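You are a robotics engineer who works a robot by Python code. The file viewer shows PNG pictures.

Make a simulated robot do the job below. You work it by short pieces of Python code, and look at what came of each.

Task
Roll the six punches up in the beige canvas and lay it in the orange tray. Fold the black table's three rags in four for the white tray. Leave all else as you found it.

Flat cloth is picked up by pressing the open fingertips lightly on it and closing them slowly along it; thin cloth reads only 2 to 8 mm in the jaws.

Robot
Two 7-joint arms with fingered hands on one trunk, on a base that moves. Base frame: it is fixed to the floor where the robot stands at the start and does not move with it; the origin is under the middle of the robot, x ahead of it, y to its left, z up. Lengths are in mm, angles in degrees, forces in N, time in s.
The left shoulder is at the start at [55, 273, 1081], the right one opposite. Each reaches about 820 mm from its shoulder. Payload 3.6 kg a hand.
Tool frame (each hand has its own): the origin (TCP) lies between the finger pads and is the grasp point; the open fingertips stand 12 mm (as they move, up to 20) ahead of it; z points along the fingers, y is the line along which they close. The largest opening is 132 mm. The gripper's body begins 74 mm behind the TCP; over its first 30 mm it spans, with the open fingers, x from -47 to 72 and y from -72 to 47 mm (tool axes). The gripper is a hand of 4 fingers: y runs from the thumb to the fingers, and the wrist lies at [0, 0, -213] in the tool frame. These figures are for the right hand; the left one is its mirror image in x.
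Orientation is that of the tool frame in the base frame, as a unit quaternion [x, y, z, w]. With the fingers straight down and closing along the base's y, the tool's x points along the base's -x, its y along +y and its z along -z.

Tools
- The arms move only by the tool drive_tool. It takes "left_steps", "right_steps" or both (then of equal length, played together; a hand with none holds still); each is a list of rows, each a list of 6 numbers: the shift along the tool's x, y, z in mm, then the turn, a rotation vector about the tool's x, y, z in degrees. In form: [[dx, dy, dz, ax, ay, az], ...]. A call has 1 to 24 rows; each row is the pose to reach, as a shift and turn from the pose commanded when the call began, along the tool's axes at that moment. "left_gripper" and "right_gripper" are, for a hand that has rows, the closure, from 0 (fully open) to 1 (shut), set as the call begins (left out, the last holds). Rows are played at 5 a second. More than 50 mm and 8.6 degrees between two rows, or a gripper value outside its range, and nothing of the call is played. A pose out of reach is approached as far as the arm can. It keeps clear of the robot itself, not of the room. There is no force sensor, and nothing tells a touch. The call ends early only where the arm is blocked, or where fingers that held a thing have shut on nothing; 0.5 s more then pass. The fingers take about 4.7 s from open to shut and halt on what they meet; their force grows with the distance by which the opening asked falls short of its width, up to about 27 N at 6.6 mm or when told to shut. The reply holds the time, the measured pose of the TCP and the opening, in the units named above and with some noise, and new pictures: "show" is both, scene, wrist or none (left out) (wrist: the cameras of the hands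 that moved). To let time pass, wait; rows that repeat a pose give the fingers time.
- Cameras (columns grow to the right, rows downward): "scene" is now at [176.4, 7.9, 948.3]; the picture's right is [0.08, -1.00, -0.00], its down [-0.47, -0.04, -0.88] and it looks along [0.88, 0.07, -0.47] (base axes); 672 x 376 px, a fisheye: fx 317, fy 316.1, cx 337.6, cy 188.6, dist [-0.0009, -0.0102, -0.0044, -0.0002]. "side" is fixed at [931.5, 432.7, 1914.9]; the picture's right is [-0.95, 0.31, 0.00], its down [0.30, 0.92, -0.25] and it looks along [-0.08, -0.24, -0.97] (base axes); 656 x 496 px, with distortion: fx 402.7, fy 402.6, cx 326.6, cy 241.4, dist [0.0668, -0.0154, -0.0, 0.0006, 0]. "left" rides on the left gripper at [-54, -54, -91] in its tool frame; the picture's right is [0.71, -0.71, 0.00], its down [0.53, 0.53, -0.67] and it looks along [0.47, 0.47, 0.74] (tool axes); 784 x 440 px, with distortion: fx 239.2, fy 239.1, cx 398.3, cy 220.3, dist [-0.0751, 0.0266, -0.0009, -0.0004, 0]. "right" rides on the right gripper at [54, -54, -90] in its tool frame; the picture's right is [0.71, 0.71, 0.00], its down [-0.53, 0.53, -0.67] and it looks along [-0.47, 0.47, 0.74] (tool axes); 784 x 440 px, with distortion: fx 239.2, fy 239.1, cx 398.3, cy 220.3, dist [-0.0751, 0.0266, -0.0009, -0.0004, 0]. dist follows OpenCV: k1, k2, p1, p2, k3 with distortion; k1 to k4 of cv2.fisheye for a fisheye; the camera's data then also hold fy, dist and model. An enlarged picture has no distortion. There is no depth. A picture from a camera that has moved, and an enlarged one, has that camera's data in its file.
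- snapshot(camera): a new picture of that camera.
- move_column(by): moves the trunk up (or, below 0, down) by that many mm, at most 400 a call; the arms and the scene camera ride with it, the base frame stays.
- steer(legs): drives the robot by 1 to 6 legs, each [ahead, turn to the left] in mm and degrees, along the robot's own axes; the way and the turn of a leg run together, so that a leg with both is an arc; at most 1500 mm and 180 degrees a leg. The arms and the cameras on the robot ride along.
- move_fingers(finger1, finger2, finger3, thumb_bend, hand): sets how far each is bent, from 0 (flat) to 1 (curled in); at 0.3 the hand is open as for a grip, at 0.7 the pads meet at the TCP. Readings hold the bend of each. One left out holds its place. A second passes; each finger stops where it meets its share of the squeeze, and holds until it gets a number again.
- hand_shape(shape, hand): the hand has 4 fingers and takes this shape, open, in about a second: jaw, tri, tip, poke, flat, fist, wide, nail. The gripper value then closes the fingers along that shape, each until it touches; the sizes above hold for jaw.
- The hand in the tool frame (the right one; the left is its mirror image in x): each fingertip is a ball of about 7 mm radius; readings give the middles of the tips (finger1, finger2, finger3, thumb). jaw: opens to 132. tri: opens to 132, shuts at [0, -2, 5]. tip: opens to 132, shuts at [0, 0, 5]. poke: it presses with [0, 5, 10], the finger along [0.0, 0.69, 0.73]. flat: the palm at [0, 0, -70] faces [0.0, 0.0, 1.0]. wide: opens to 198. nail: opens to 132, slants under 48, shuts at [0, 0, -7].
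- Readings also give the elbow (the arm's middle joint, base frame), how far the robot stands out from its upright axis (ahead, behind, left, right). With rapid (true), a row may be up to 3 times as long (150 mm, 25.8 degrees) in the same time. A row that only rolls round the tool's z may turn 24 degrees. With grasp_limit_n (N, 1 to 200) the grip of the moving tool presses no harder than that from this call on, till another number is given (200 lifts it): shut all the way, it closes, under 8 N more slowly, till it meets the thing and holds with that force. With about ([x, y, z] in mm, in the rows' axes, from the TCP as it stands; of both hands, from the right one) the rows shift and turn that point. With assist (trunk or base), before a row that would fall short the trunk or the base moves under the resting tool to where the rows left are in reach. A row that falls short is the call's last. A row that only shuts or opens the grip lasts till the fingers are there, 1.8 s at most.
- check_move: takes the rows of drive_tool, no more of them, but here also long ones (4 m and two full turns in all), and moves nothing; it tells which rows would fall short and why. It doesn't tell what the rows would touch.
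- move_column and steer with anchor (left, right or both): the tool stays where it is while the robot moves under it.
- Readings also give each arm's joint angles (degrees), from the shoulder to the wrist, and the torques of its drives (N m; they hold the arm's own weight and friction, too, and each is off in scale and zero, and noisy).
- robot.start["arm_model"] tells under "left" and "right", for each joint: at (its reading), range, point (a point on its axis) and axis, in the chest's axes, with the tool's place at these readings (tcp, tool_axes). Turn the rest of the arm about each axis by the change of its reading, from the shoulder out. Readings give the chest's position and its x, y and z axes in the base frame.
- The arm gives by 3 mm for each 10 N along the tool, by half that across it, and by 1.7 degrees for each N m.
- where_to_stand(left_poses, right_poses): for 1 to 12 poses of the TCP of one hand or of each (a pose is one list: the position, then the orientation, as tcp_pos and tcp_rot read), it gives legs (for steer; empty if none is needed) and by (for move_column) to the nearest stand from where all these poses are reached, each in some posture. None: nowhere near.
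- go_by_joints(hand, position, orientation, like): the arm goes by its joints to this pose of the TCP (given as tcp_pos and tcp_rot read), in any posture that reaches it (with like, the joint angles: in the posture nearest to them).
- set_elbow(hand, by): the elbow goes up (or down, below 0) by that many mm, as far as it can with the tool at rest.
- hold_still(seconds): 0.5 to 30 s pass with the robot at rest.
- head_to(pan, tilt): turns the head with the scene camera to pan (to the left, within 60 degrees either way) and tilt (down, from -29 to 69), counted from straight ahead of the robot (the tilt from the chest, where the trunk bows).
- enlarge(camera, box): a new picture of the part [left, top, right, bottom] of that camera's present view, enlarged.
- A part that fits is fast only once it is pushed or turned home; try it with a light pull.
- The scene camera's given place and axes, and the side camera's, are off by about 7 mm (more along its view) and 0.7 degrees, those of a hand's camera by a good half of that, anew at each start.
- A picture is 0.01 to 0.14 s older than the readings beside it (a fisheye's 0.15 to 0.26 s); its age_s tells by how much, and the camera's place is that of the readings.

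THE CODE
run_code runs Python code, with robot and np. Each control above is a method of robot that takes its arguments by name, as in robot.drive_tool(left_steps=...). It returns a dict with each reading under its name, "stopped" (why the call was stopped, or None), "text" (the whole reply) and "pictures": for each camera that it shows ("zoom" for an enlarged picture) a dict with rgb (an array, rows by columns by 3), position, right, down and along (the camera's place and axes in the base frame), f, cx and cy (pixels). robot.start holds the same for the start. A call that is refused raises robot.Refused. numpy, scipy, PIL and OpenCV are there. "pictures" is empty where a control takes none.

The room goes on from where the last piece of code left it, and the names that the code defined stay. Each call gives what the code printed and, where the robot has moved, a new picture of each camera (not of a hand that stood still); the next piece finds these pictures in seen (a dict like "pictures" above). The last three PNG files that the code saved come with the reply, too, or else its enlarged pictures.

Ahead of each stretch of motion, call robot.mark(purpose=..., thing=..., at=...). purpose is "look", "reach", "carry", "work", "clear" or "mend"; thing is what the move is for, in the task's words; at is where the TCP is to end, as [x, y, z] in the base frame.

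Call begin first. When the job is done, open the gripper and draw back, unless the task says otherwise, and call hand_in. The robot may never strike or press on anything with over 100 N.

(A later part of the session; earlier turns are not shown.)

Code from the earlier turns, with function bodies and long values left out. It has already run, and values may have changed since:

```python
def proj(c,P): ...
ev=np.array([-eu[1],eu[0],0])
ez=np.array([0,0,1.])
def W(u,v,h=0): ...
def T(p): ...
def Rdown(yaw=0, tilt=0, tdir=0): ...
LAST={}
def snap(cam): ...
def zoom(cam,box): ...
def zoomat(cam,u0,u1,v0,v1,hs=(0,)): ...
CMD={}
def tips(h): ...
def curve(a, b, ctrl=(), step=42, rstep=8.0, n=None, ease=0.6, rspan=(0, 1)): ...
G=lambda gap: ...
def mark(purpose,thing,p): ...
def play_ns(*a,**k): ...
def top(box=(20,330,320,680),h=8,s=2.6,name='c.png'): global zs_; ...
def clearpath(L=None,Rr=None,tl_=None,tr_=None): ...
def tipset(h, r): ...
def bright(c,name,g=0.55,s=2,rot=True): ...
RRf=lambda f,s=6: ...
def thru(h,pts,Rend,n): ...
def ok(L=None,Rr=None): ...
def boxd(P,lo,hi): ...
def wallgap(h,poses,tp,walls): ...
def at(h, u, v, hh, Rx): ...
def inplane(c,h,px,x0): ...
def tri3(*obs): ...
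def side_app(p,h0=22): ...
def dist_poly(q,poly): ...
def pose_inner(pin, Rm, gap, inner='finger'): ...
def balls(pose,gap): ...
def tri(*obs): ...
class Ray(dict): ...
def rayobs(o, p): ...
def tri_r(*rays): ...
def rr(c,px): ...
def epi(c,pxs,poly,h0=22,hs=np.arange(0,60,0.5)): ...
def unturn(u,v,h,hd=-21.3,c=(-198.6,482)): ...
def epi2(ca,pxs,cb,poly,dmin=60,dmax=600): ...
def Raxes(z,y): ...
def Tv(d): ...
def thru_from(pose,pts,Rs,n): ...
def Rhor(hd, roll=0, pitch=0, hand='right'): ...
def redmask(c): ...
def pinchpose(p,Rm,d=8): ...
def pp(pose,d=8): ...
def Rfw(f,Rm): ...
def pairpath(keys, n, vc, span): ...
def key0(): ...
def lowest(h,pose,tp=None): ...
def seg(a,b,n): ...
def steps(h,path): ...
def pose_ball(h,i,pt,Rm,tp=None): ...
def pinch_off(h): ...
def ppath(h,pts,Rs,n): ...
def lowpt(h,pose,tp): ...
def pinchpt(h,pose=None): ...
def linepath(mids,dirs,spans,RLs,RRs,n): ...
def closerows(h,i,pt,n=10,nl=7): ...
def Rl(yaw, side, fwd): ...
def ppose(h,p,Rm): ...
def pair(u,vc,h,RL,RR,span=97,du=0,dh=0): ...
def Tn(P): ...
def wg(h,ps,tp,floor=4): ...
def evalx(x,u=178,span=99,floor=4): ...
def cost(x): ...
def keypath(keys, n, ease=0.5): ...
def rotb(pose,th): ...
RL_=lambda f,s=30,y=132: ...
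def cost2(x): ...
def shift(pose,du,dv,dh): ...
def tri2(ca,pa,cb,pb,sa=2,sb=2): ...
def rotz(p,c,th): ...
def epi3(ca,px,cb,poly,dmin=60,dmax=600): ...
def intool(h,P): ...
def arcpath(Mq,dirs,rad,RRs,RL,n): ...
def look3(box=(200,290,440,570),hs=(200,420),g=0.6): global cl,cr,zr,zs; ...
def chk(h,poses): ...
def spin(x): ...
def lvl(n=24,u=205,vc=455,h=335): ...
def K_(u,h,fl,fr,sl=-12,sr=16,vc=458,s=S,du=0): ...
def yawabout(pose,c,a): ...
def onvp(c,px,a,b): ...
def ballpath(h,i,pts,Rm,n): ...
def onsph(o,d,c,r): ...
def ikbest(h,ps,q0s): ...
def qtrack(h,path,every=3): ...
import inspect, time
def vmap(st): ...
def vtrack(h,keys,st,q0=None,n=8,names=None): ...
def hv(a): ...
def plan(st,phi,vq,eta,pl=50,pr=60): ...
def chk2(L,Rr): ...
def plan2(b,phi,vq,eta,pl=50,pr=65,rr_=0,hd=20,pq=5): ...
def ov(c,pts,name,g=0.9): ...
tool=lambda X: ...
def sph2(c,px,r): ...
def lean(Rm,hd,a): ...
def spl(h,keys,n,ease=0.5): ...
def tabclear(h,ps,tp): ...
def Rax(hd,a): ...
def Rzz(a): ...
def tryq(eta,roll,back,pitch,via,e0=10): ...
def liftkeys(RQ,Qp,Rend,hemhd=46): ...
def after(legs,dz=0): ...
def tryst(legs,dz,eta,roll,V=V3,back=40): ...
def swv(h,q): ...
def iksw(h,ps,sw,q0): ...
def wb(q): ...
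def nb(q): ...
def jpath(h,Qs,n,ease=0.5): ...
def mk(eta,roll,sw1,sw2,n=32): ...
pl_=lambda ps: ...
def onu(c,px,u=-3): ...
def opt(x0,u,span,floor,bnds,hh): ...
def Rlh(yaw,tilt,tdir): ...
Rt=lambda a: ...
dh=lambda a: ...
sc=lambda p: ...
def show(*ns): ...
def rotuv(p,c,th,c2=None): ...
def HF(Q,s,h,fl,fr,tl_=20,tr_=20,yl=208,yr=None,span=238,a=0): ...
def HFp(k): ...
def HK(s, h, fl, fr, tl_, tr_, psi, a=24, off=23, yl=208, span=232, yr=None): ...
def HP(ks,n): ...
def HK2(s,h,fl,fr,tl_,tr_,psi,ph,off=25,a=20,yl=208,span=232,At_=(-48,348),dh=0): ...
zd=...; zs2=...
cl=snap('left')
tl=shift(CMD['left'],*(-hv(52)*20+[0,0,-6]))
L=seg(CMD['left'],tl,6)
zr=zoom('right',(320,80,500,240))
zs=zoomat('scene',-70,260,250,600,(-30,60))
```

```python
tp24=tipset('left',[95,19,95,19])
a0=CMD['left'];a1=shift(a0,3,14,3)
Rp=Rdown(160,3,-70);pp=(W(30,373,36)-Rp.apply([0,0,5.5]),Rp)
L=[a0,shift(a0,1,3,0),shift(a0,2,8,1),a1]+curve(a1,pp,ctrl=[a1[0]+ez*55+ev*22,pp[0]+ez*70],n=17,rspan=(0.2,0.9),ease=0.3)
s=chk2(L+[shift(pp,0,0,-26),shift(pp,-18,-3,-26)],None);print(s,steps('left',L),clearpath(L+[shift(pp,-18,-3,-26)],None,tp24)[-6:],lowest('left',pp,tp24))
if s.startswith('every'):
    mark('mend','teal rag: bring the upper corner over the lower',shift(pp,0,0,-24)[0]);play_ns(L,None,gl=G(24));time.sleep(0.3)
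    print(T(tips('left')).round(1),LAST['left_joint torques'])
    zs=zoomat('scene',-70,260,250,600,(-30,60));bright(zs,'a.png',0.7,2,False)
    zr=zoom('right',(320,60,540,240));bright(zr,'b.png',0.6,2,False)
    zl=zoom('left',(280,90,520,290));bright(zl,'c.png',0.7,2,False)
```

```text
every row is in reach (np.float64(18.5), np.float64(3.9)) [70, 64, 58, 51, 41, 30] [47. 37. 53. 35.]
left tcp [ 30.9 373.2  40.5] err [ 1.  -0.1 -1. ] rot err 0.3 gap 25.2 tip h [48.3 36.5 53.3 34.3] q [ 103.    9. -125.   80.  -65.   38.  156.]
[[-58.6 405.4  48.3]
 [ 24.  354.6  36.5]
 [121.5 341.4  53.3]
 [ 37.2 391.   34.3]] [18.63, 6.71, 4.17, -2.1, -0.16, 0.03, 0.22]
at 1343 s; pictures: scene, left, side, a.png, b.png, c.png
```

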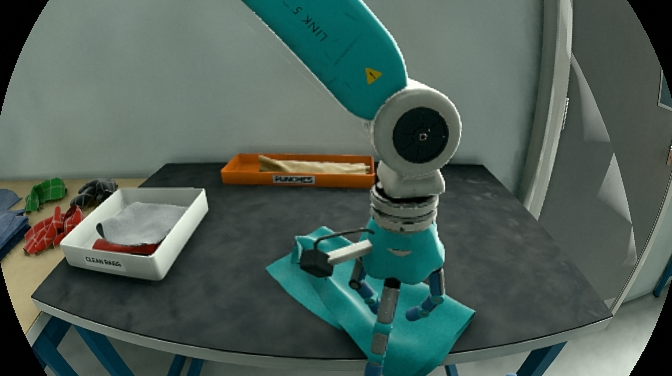

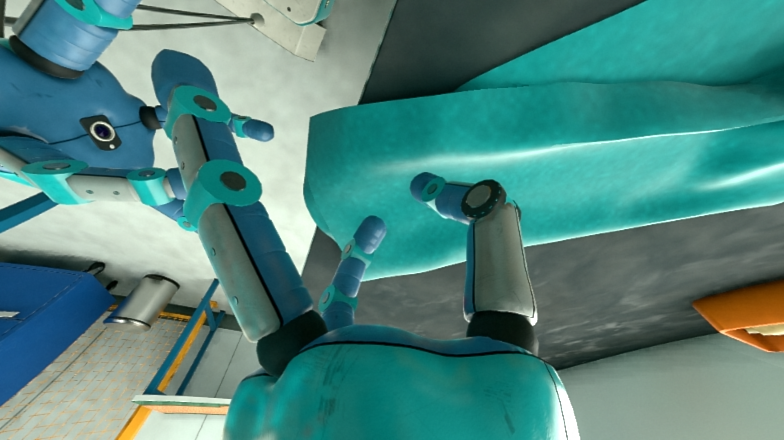

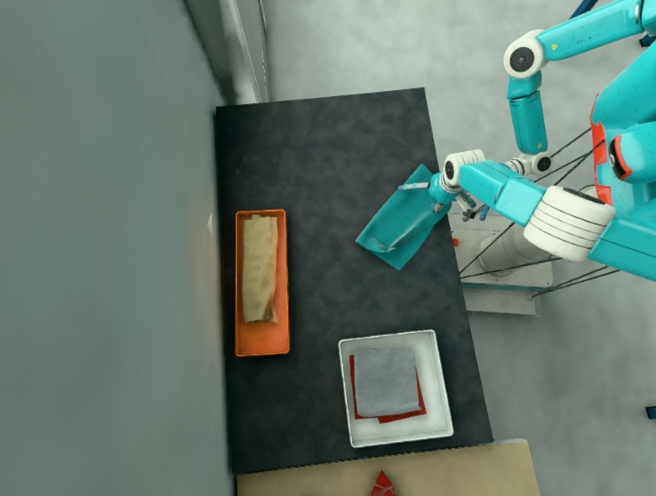

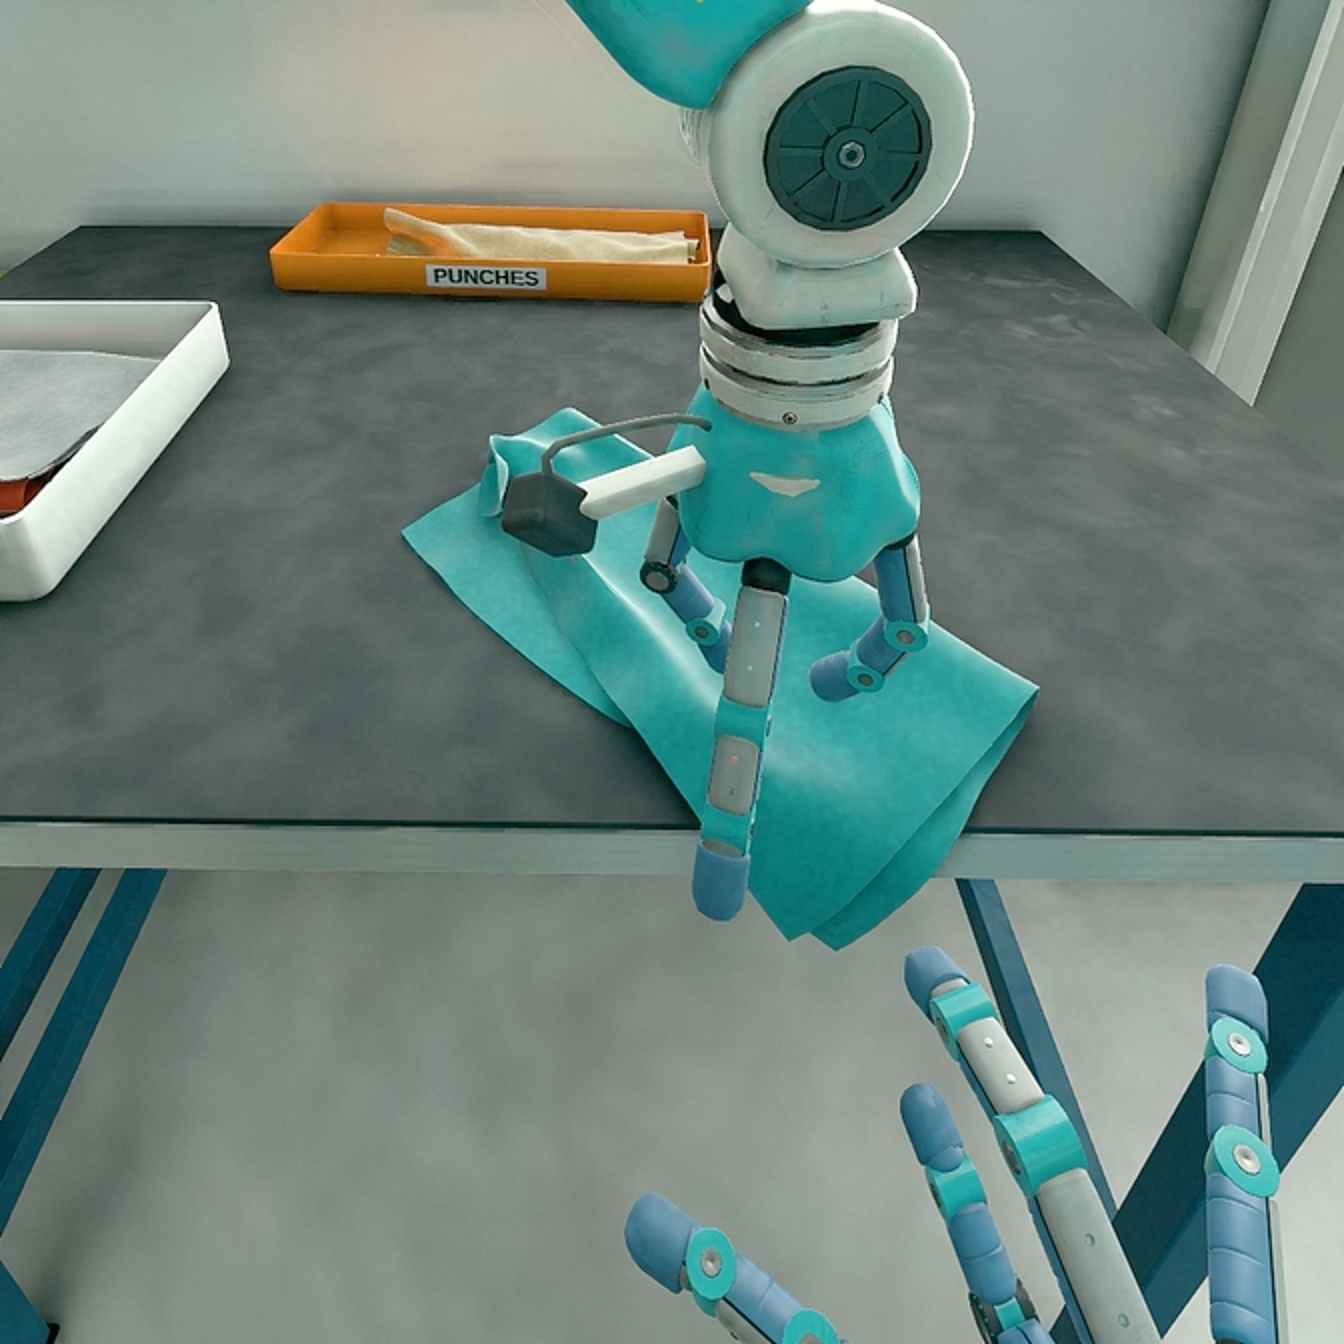

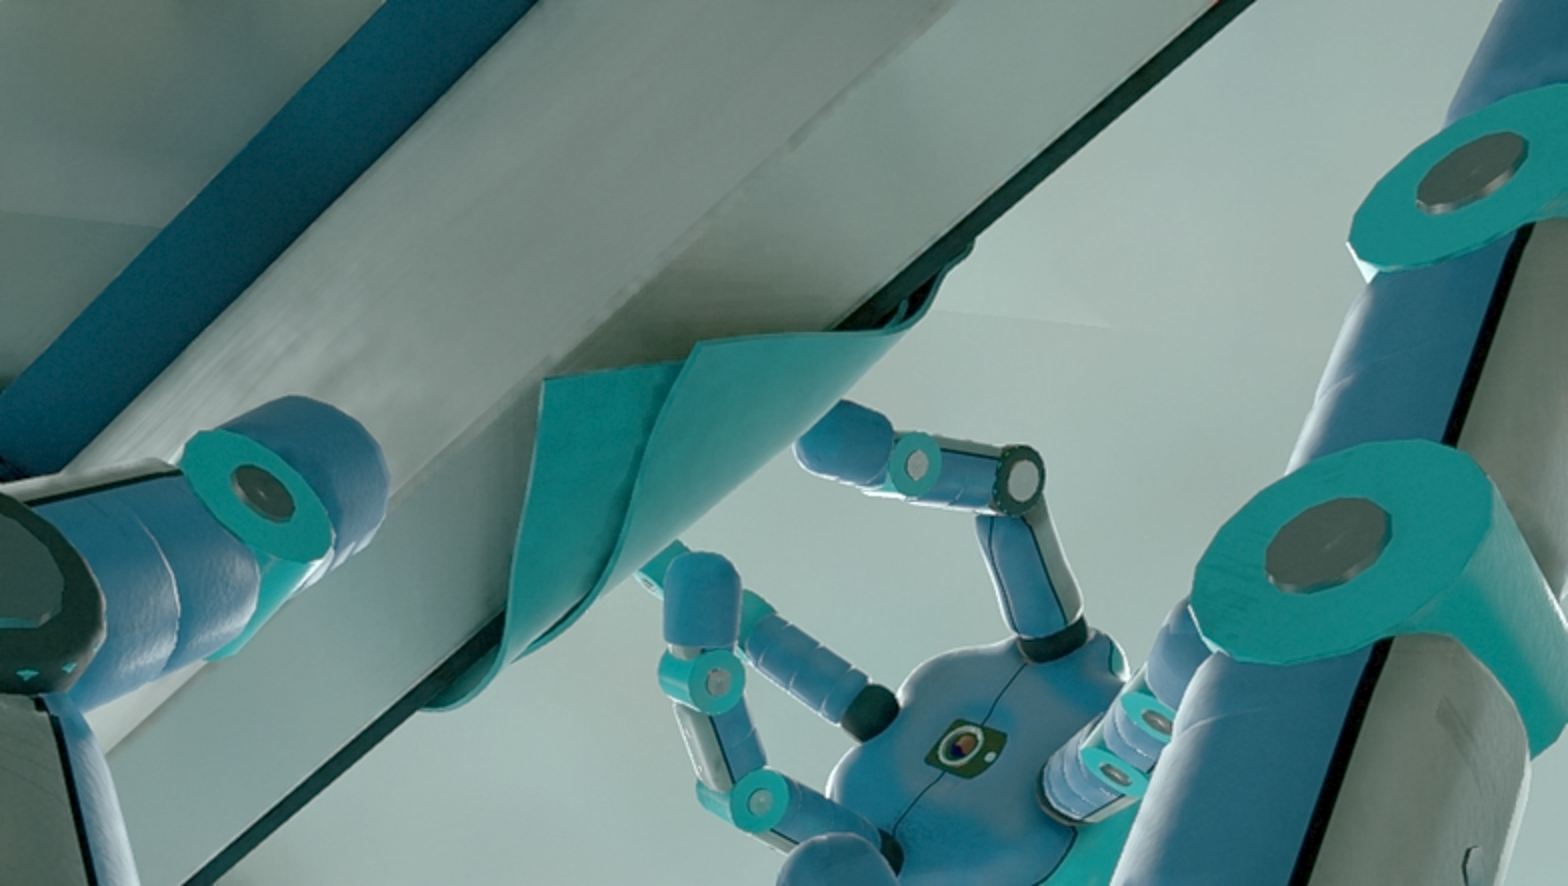

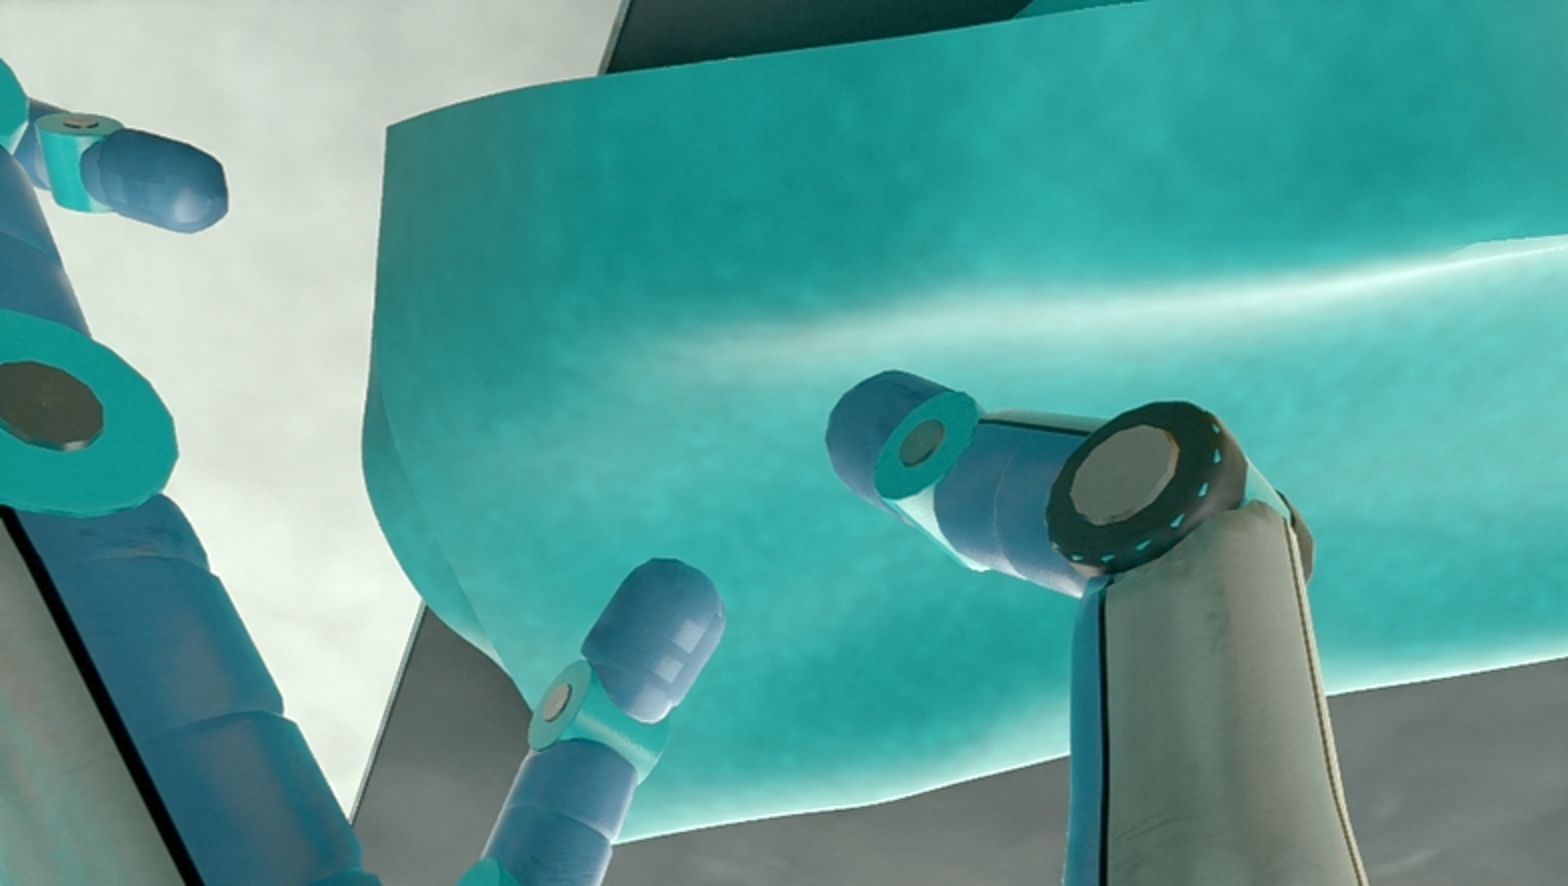

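```python
print([onu(zl,p,-3) for p in [(607,70),(425,605),(358,820)]])
cl=snap('left');bright(cl,'a.png',0.7,2,False)
print(tri2(zl,(388,127),zr,(697,343)))
print((2*proj(zr,tips('left'))).round().tolist())
top((-80,290,200,640),8,2.6,'b.png')
```

```text
[array([   -3. ,  -424.2, -2204.9]), array([    -3. , -68810.4, -59137.3]), array([ -3. ,  60.8, -88.1])]
(array([-29.7, 378.6, -18.2]), [4.4, 4.4])
[[1179.0, 674.0], [679.0, 616.0], [588.0, 549.0], [796.0, 466.0]]
at 1343 s; pictures: a.png, b.png
```

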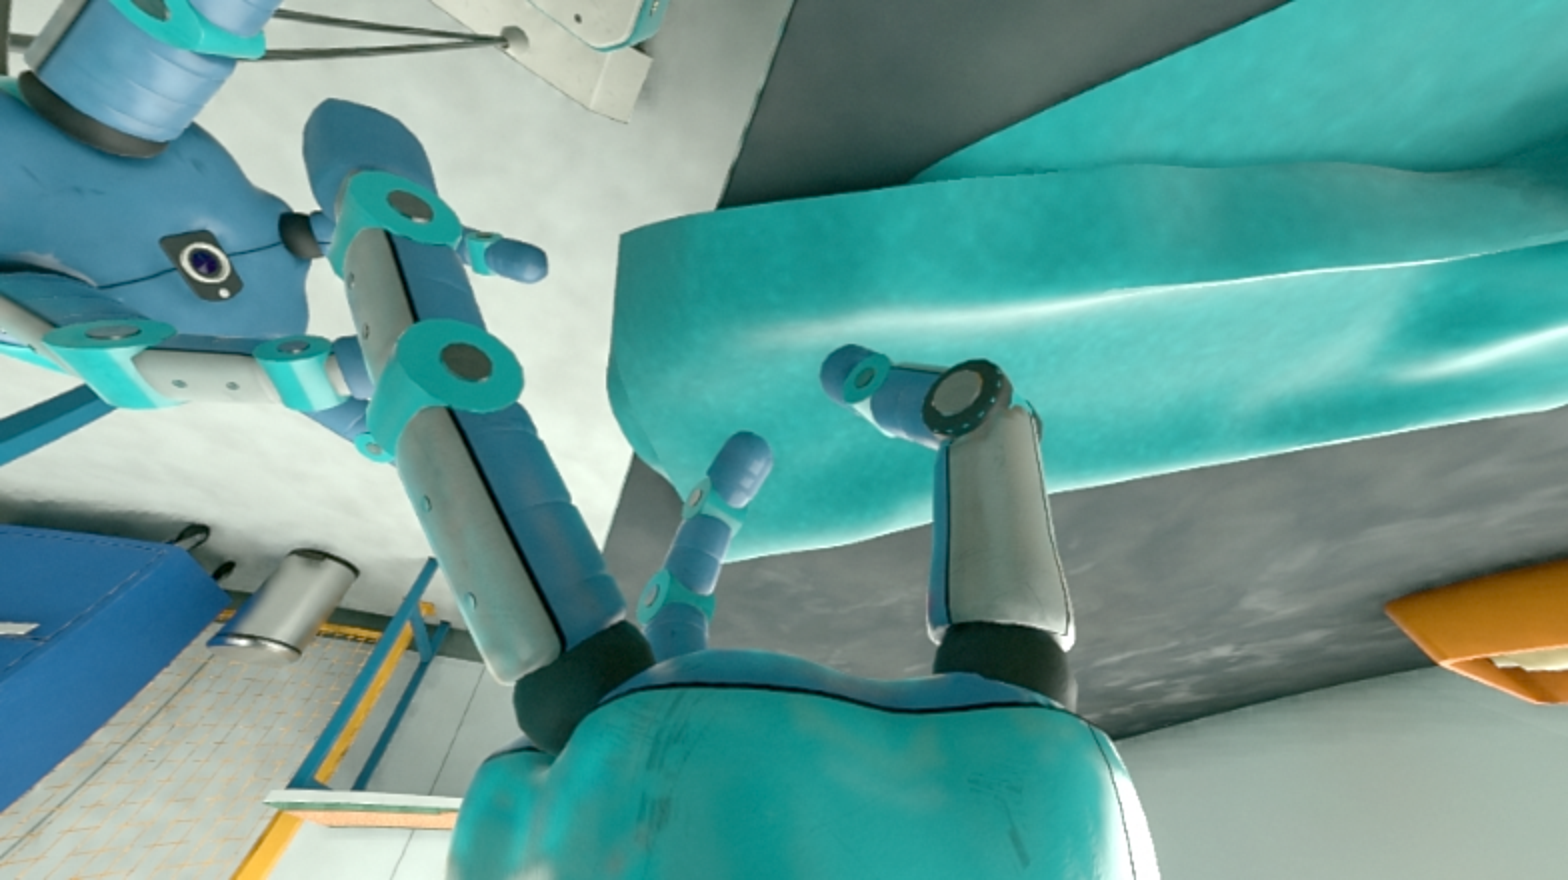

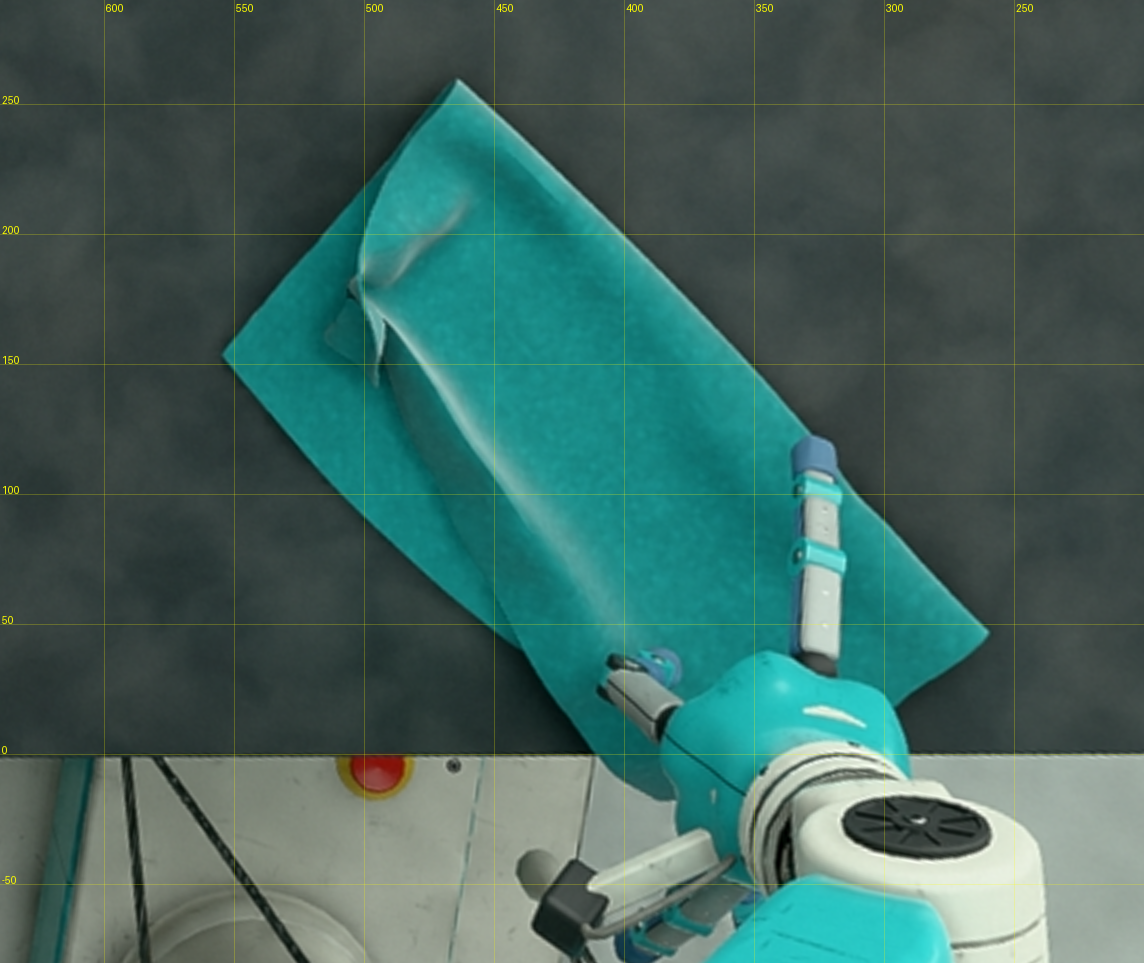

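```python
Rp=Rdown(160,0.5,-110);mkp=lambda u,v,h,Rm=Rp:(W(u,v,h)-Rm.apply([0,0,5.7]),Rm)
play_ns(seg(CMD['left'],mkp(31,373,14),4),None,quiet=True)
print(T(tips('left')).round(1)[[1,3]].tolist(),LAST['left_fingertips'],LAST['left_joint torques'])
play_ns([mkp(31,373,11.5)],None,quiet=True)
print(T(tips('left')).round(1)[[1,3]].tolist(),LAST['left_fingertips'],LAST['left_joint torques'])
zl=zoom('left',(280,90,520,290));bright(zl,'a.png',0.7,2,False)
zr=zoom('right',(320,60,540,240));bright(zr,'b.png',0.6,2,False)
zs2=zoomat('scene',-60,80,290,470,(-45,25));bright(zs2,'c.png',0.7,2,False)
```

```text
[[25.8, 354.7, 14.2], [38.9, 391.2, 13.2]] [[-94.8, 0.2, -11.1], [-0.4, 19.7, 4.8], [96.4, -0.1, -9.5], [-0.3, -19.1, 5.4]] [17.76, 5.76, 4.89, -2.85, -0.04, 0.07, 0.1]
[[25.4, 354.4, 13.4], [38.5, 390.9, 12.4]] [[-94.8, 0.2, -11.1], [-0.4, 19.7, 4.8], [96.4, -0.1, -9.5], [-0.3, -19.1, 5.4]] [16.3, 4.97, 3.85, -2.22, -0.13, -0.23, 0.19]
at 1345 s; pictures: scene, left, side, a.png, b.png, c.png
```

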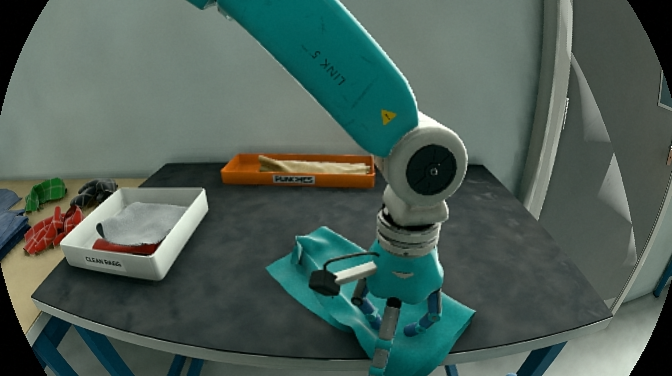

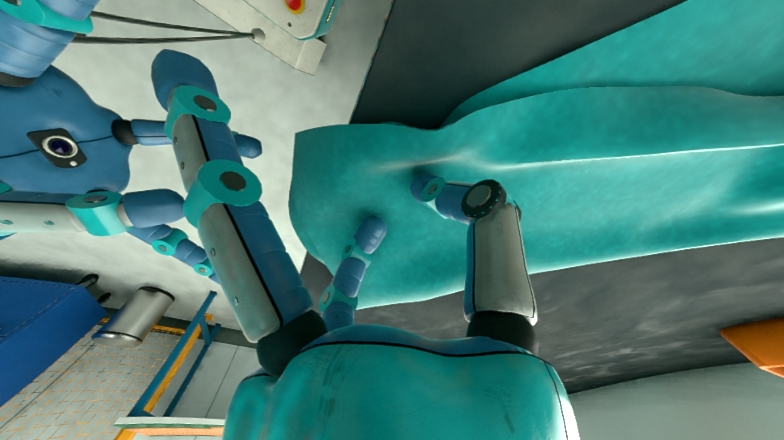

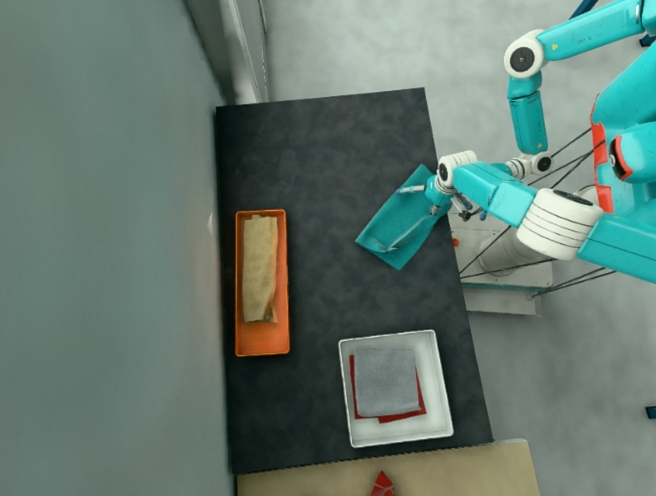

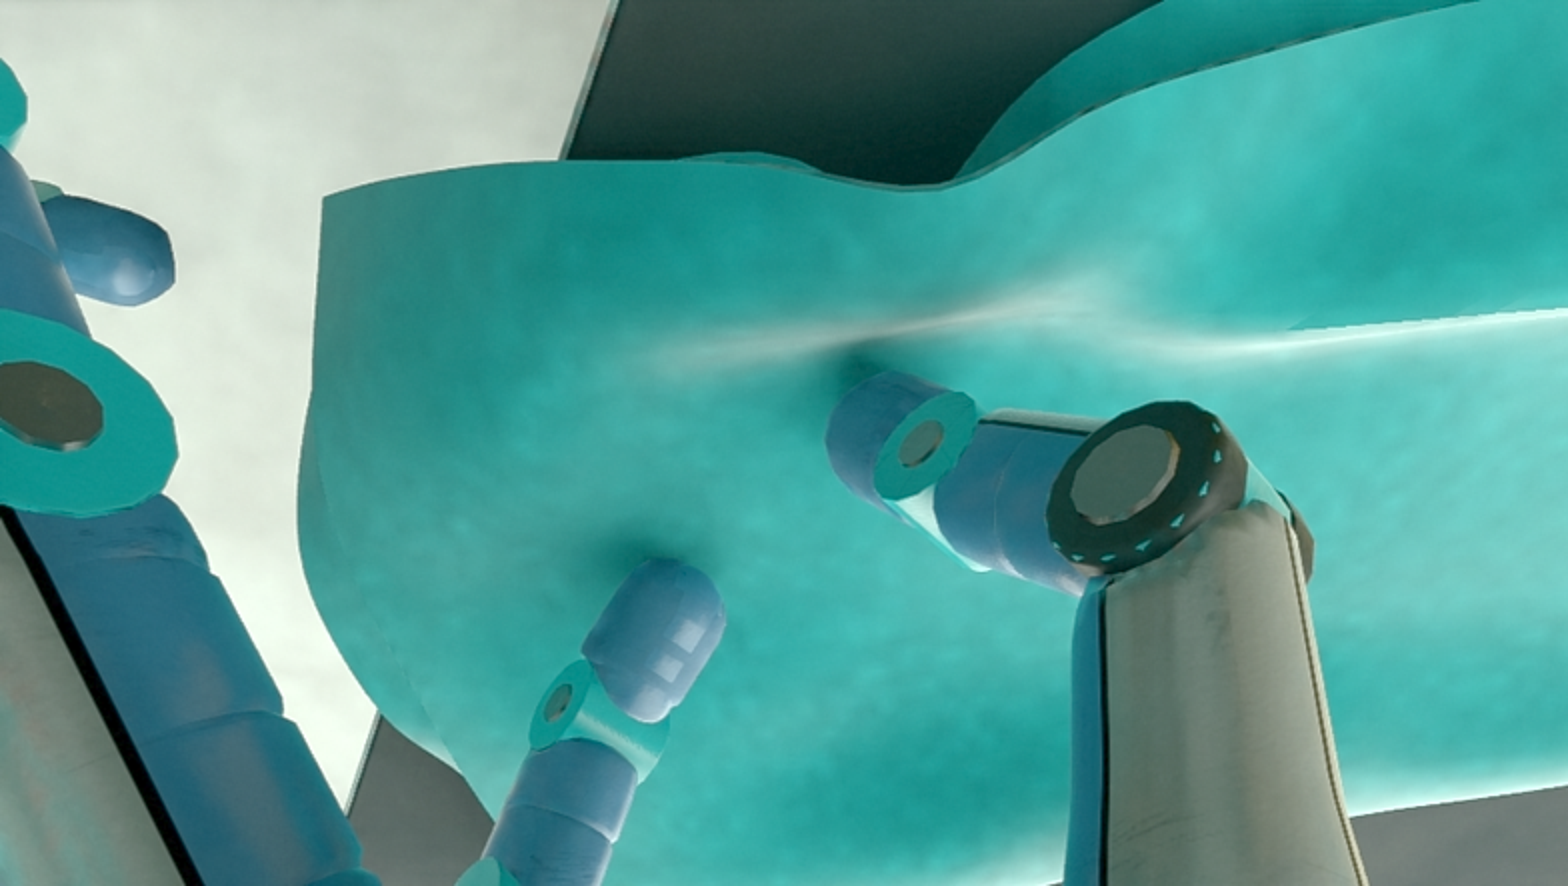

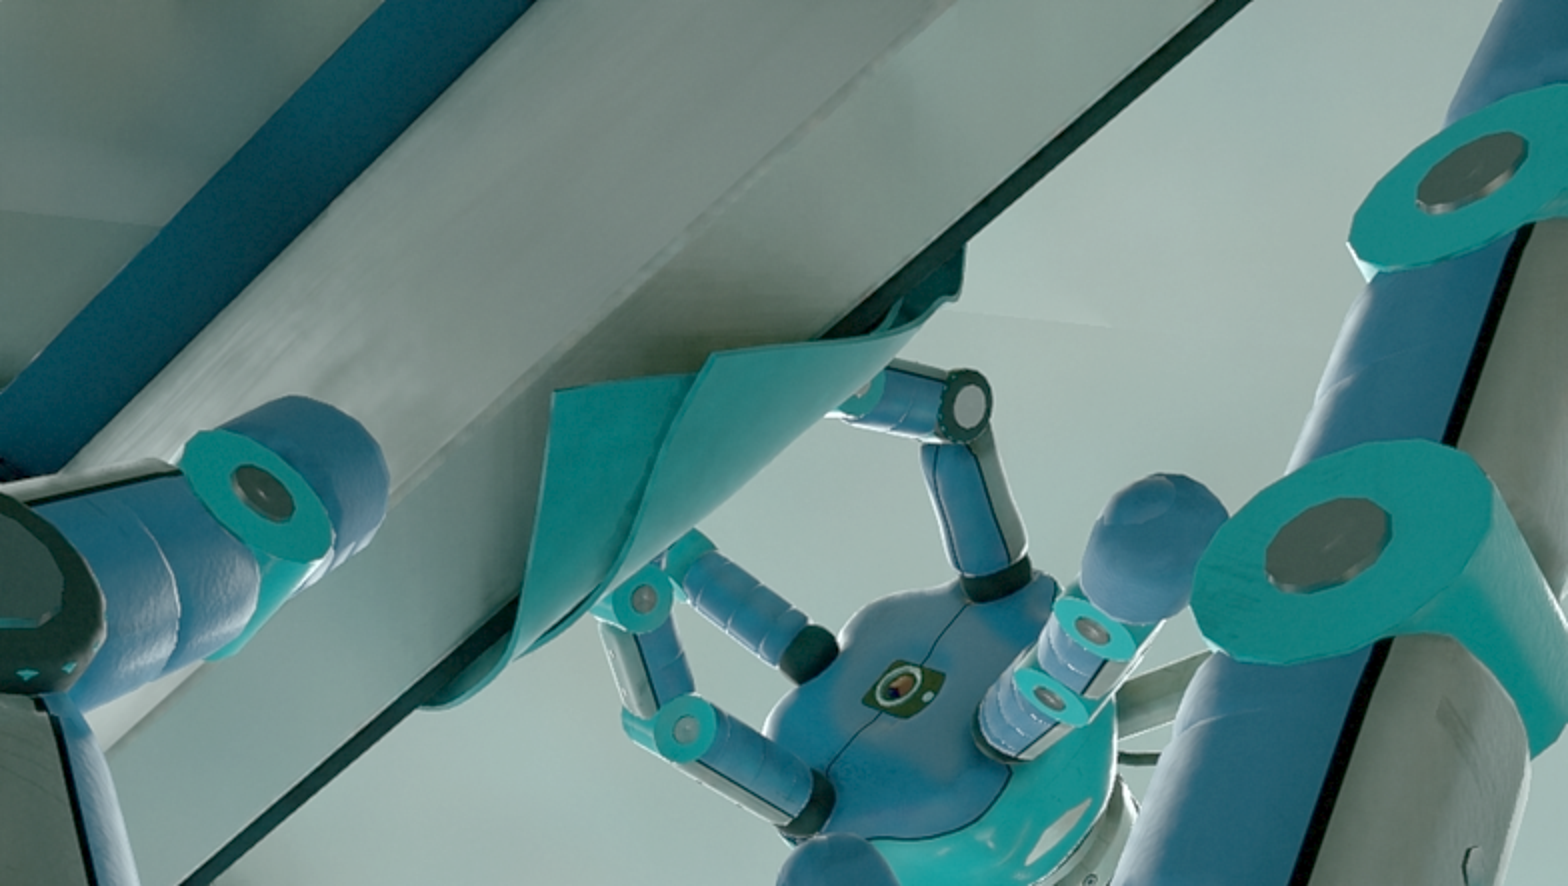

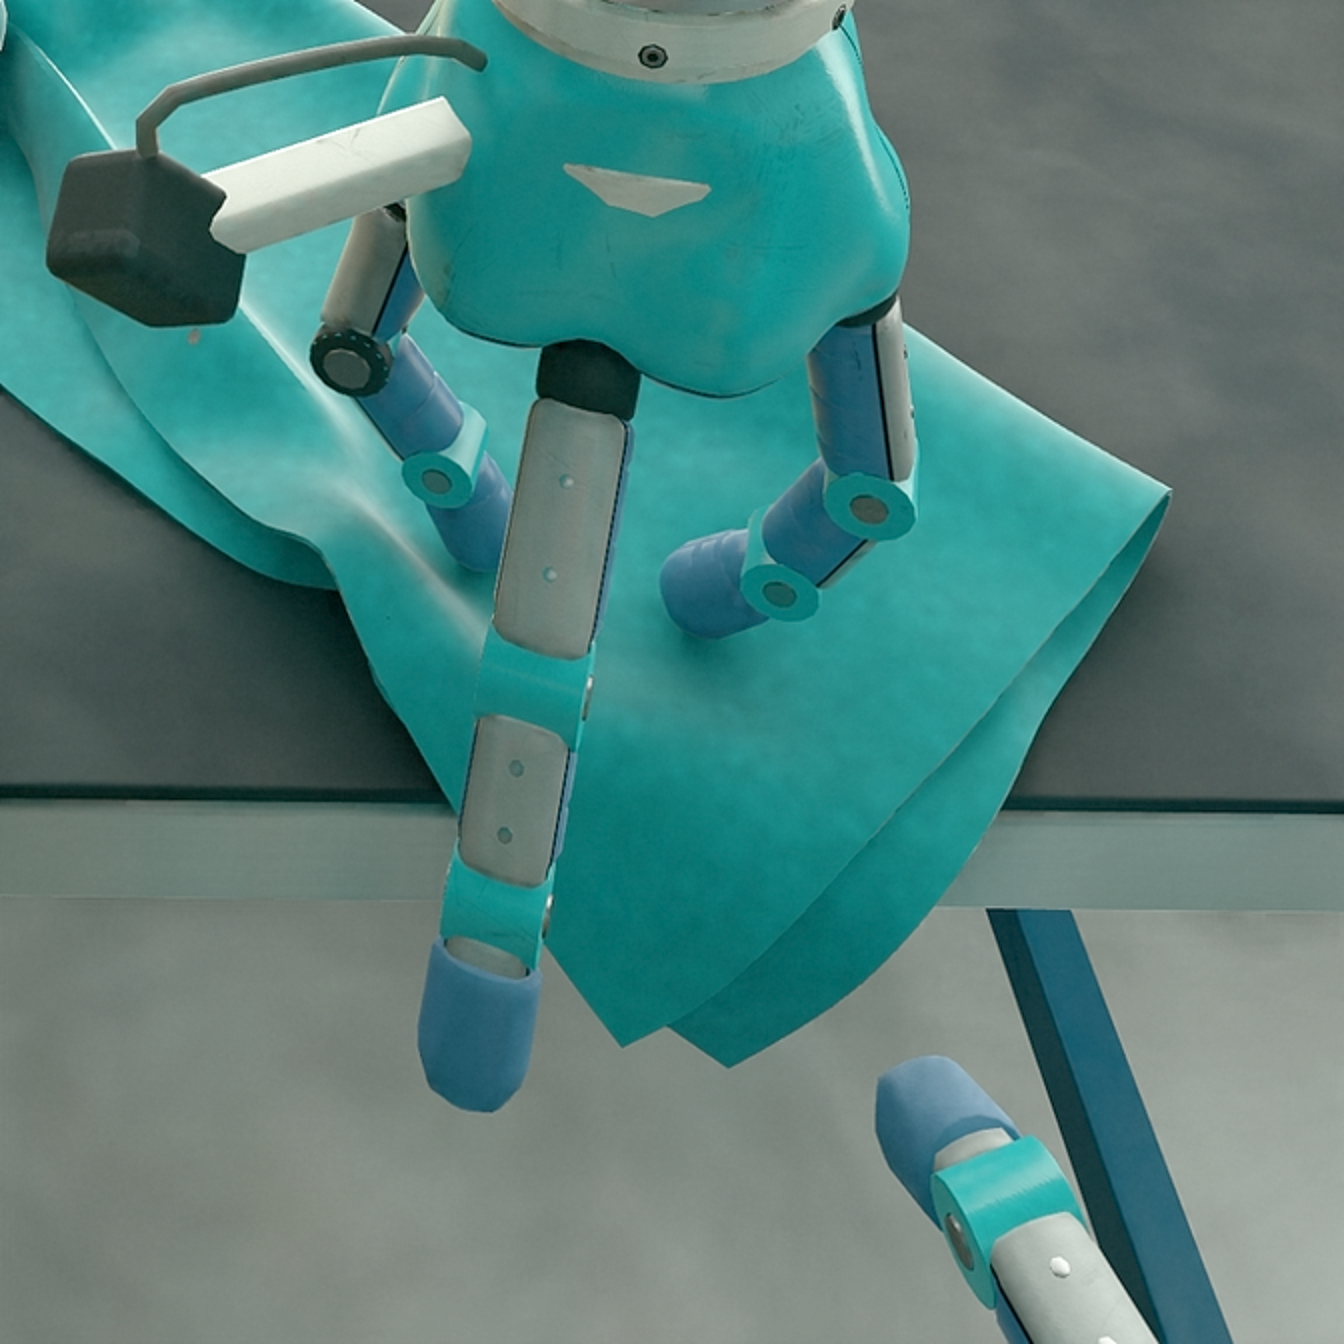

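```python
b0=mkp(31,373,12.2);Mc=W(46,260,0)
L=[shift(yawabout(b0,Mc,a),0,-a*0.4,0) for a in (1,2.3,3.7,5)]
play_ns(L,None,quiet=True);print(T(tips('left')).round(1)[[1,3]].tolist(),LAST['left_joint torques'])
zr=zoom('right',(320,60,540,240));bright(zr,'a.png',0.6,2,False)
zs2=zoomat('scene',-60,80,290,470,(-45,25));bright(zs2,'b.png',0.7,2,False)
```

```text
[[17.2, 350.4, 13.6], [27.2, 387.9, 12.8]] [17.44, 5.16, 4.21, -2.15, 0.08, -0.07, 0.15]
at 1346 s; pictures: scene, left, side, a.png, b.png
```

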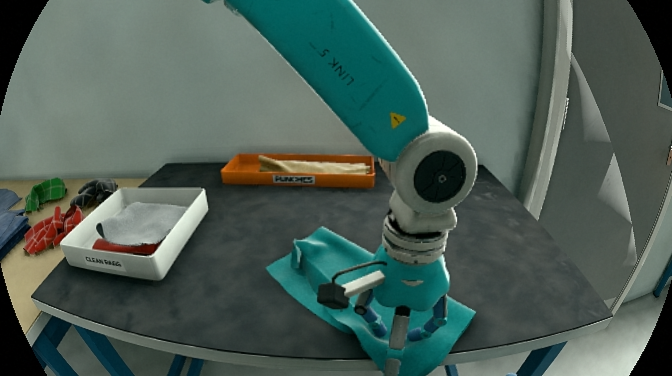

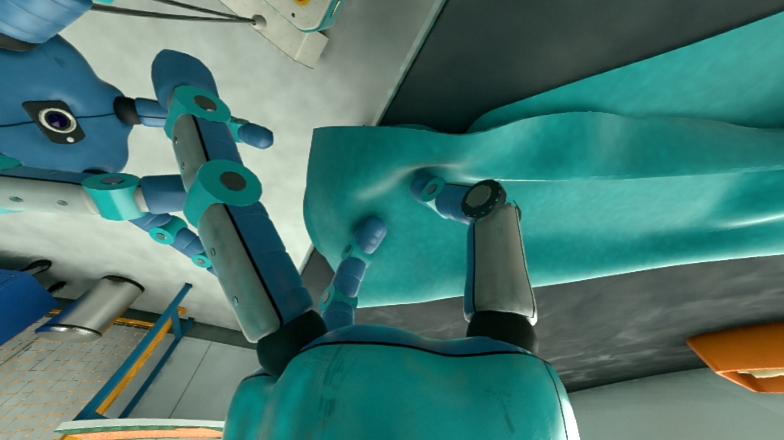

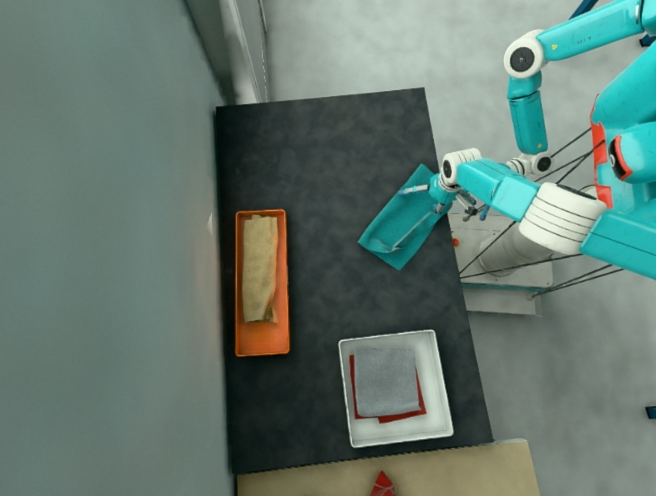

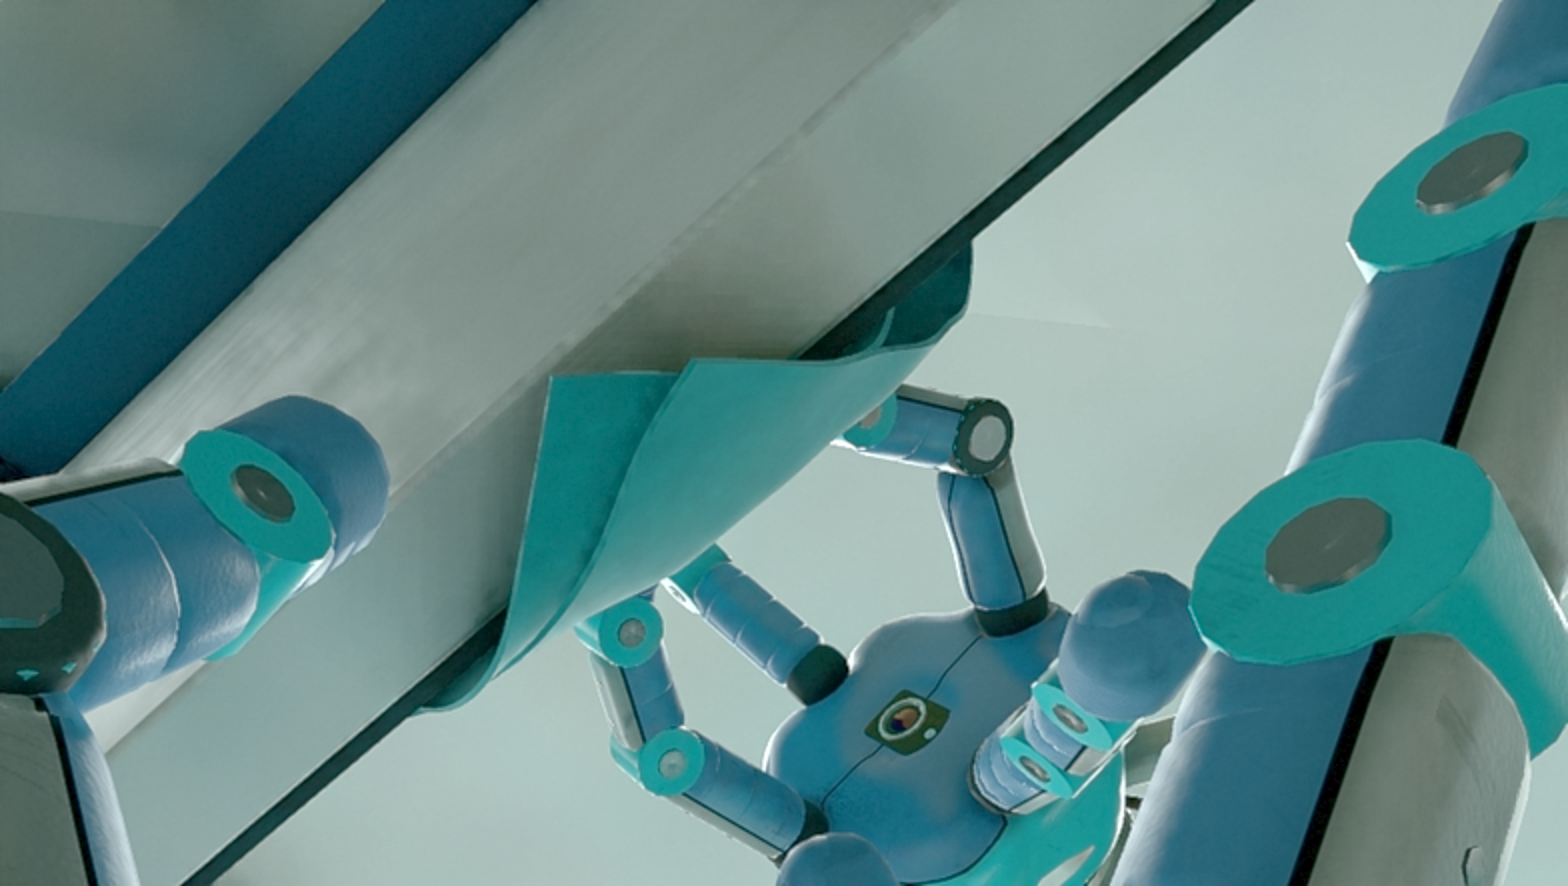

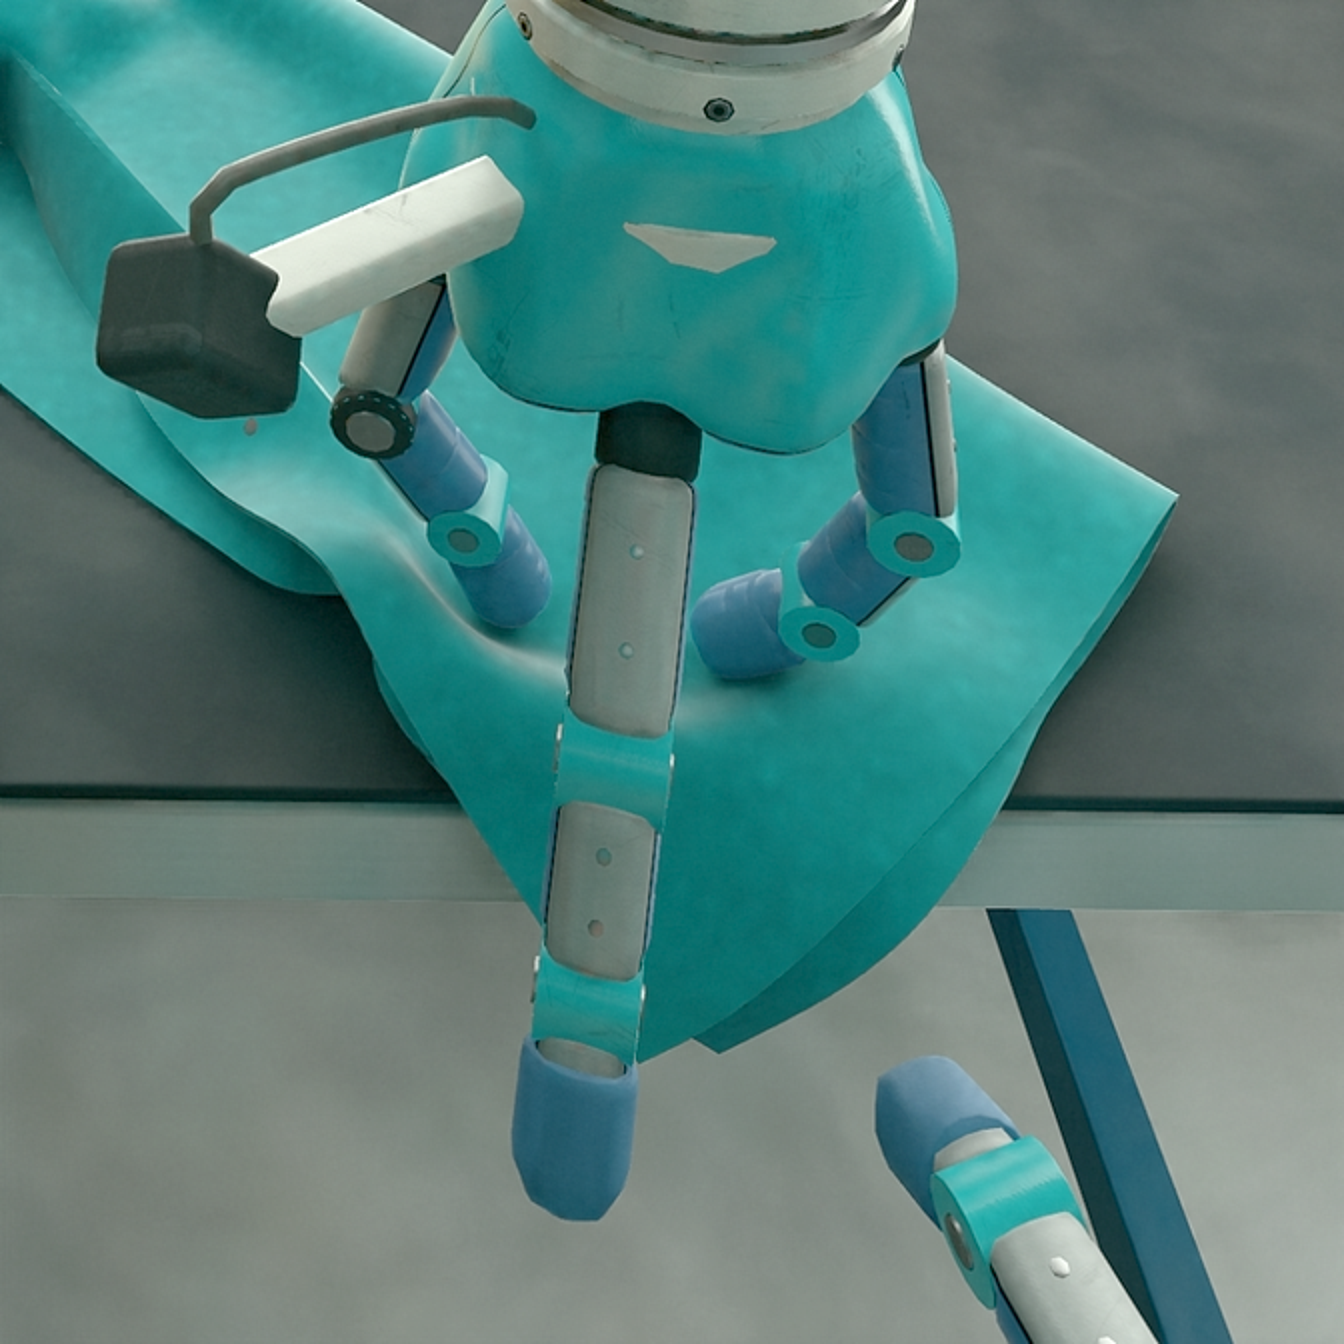

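```python
print('A',tri2(zr,(550,376),zs2,(720,1052)),'B',tri2(zr,(693,360),zs2,(635,1063)))
b1=CMD['left'];L=[shift(b1,-0.5*x,-11*x,0) for x in (0.2,0.5,0.8,1)]
print(clearpath(L,None))
play_ns(L,None,quiet=True);print(T(tips('left')).round(1)[[1,3]].tolist(),LAST['left_joint torques'])
zr=zoom('right',(320,60,540,240));bright(zr,'a.png',0.6,2,False)
zs2=zoomat('scene',-60,80,290,470,(-45,25));bright(zs2,'b.png',0.7,2,False)
zl=zoom('left',(250,90,450,290));bright(zl,'c.png',0.7,2,False)
```

```text
A (array([-27.8, 362.6, -28.6]), [3.2, 3.2]) B (array([-34.3, 378. , -20.1]), [2.7, 2.7])
[22, 19, 15, 13]
[[16.6, 340.1, 13.6], [26.5, 376.1, 13.1]] [17.98, 4.88, 4.25, -2.25, -0.01, -0.13, 0.2]
at 1348 s; pictures: scene, left, side, a.png, b.png, c.png
```

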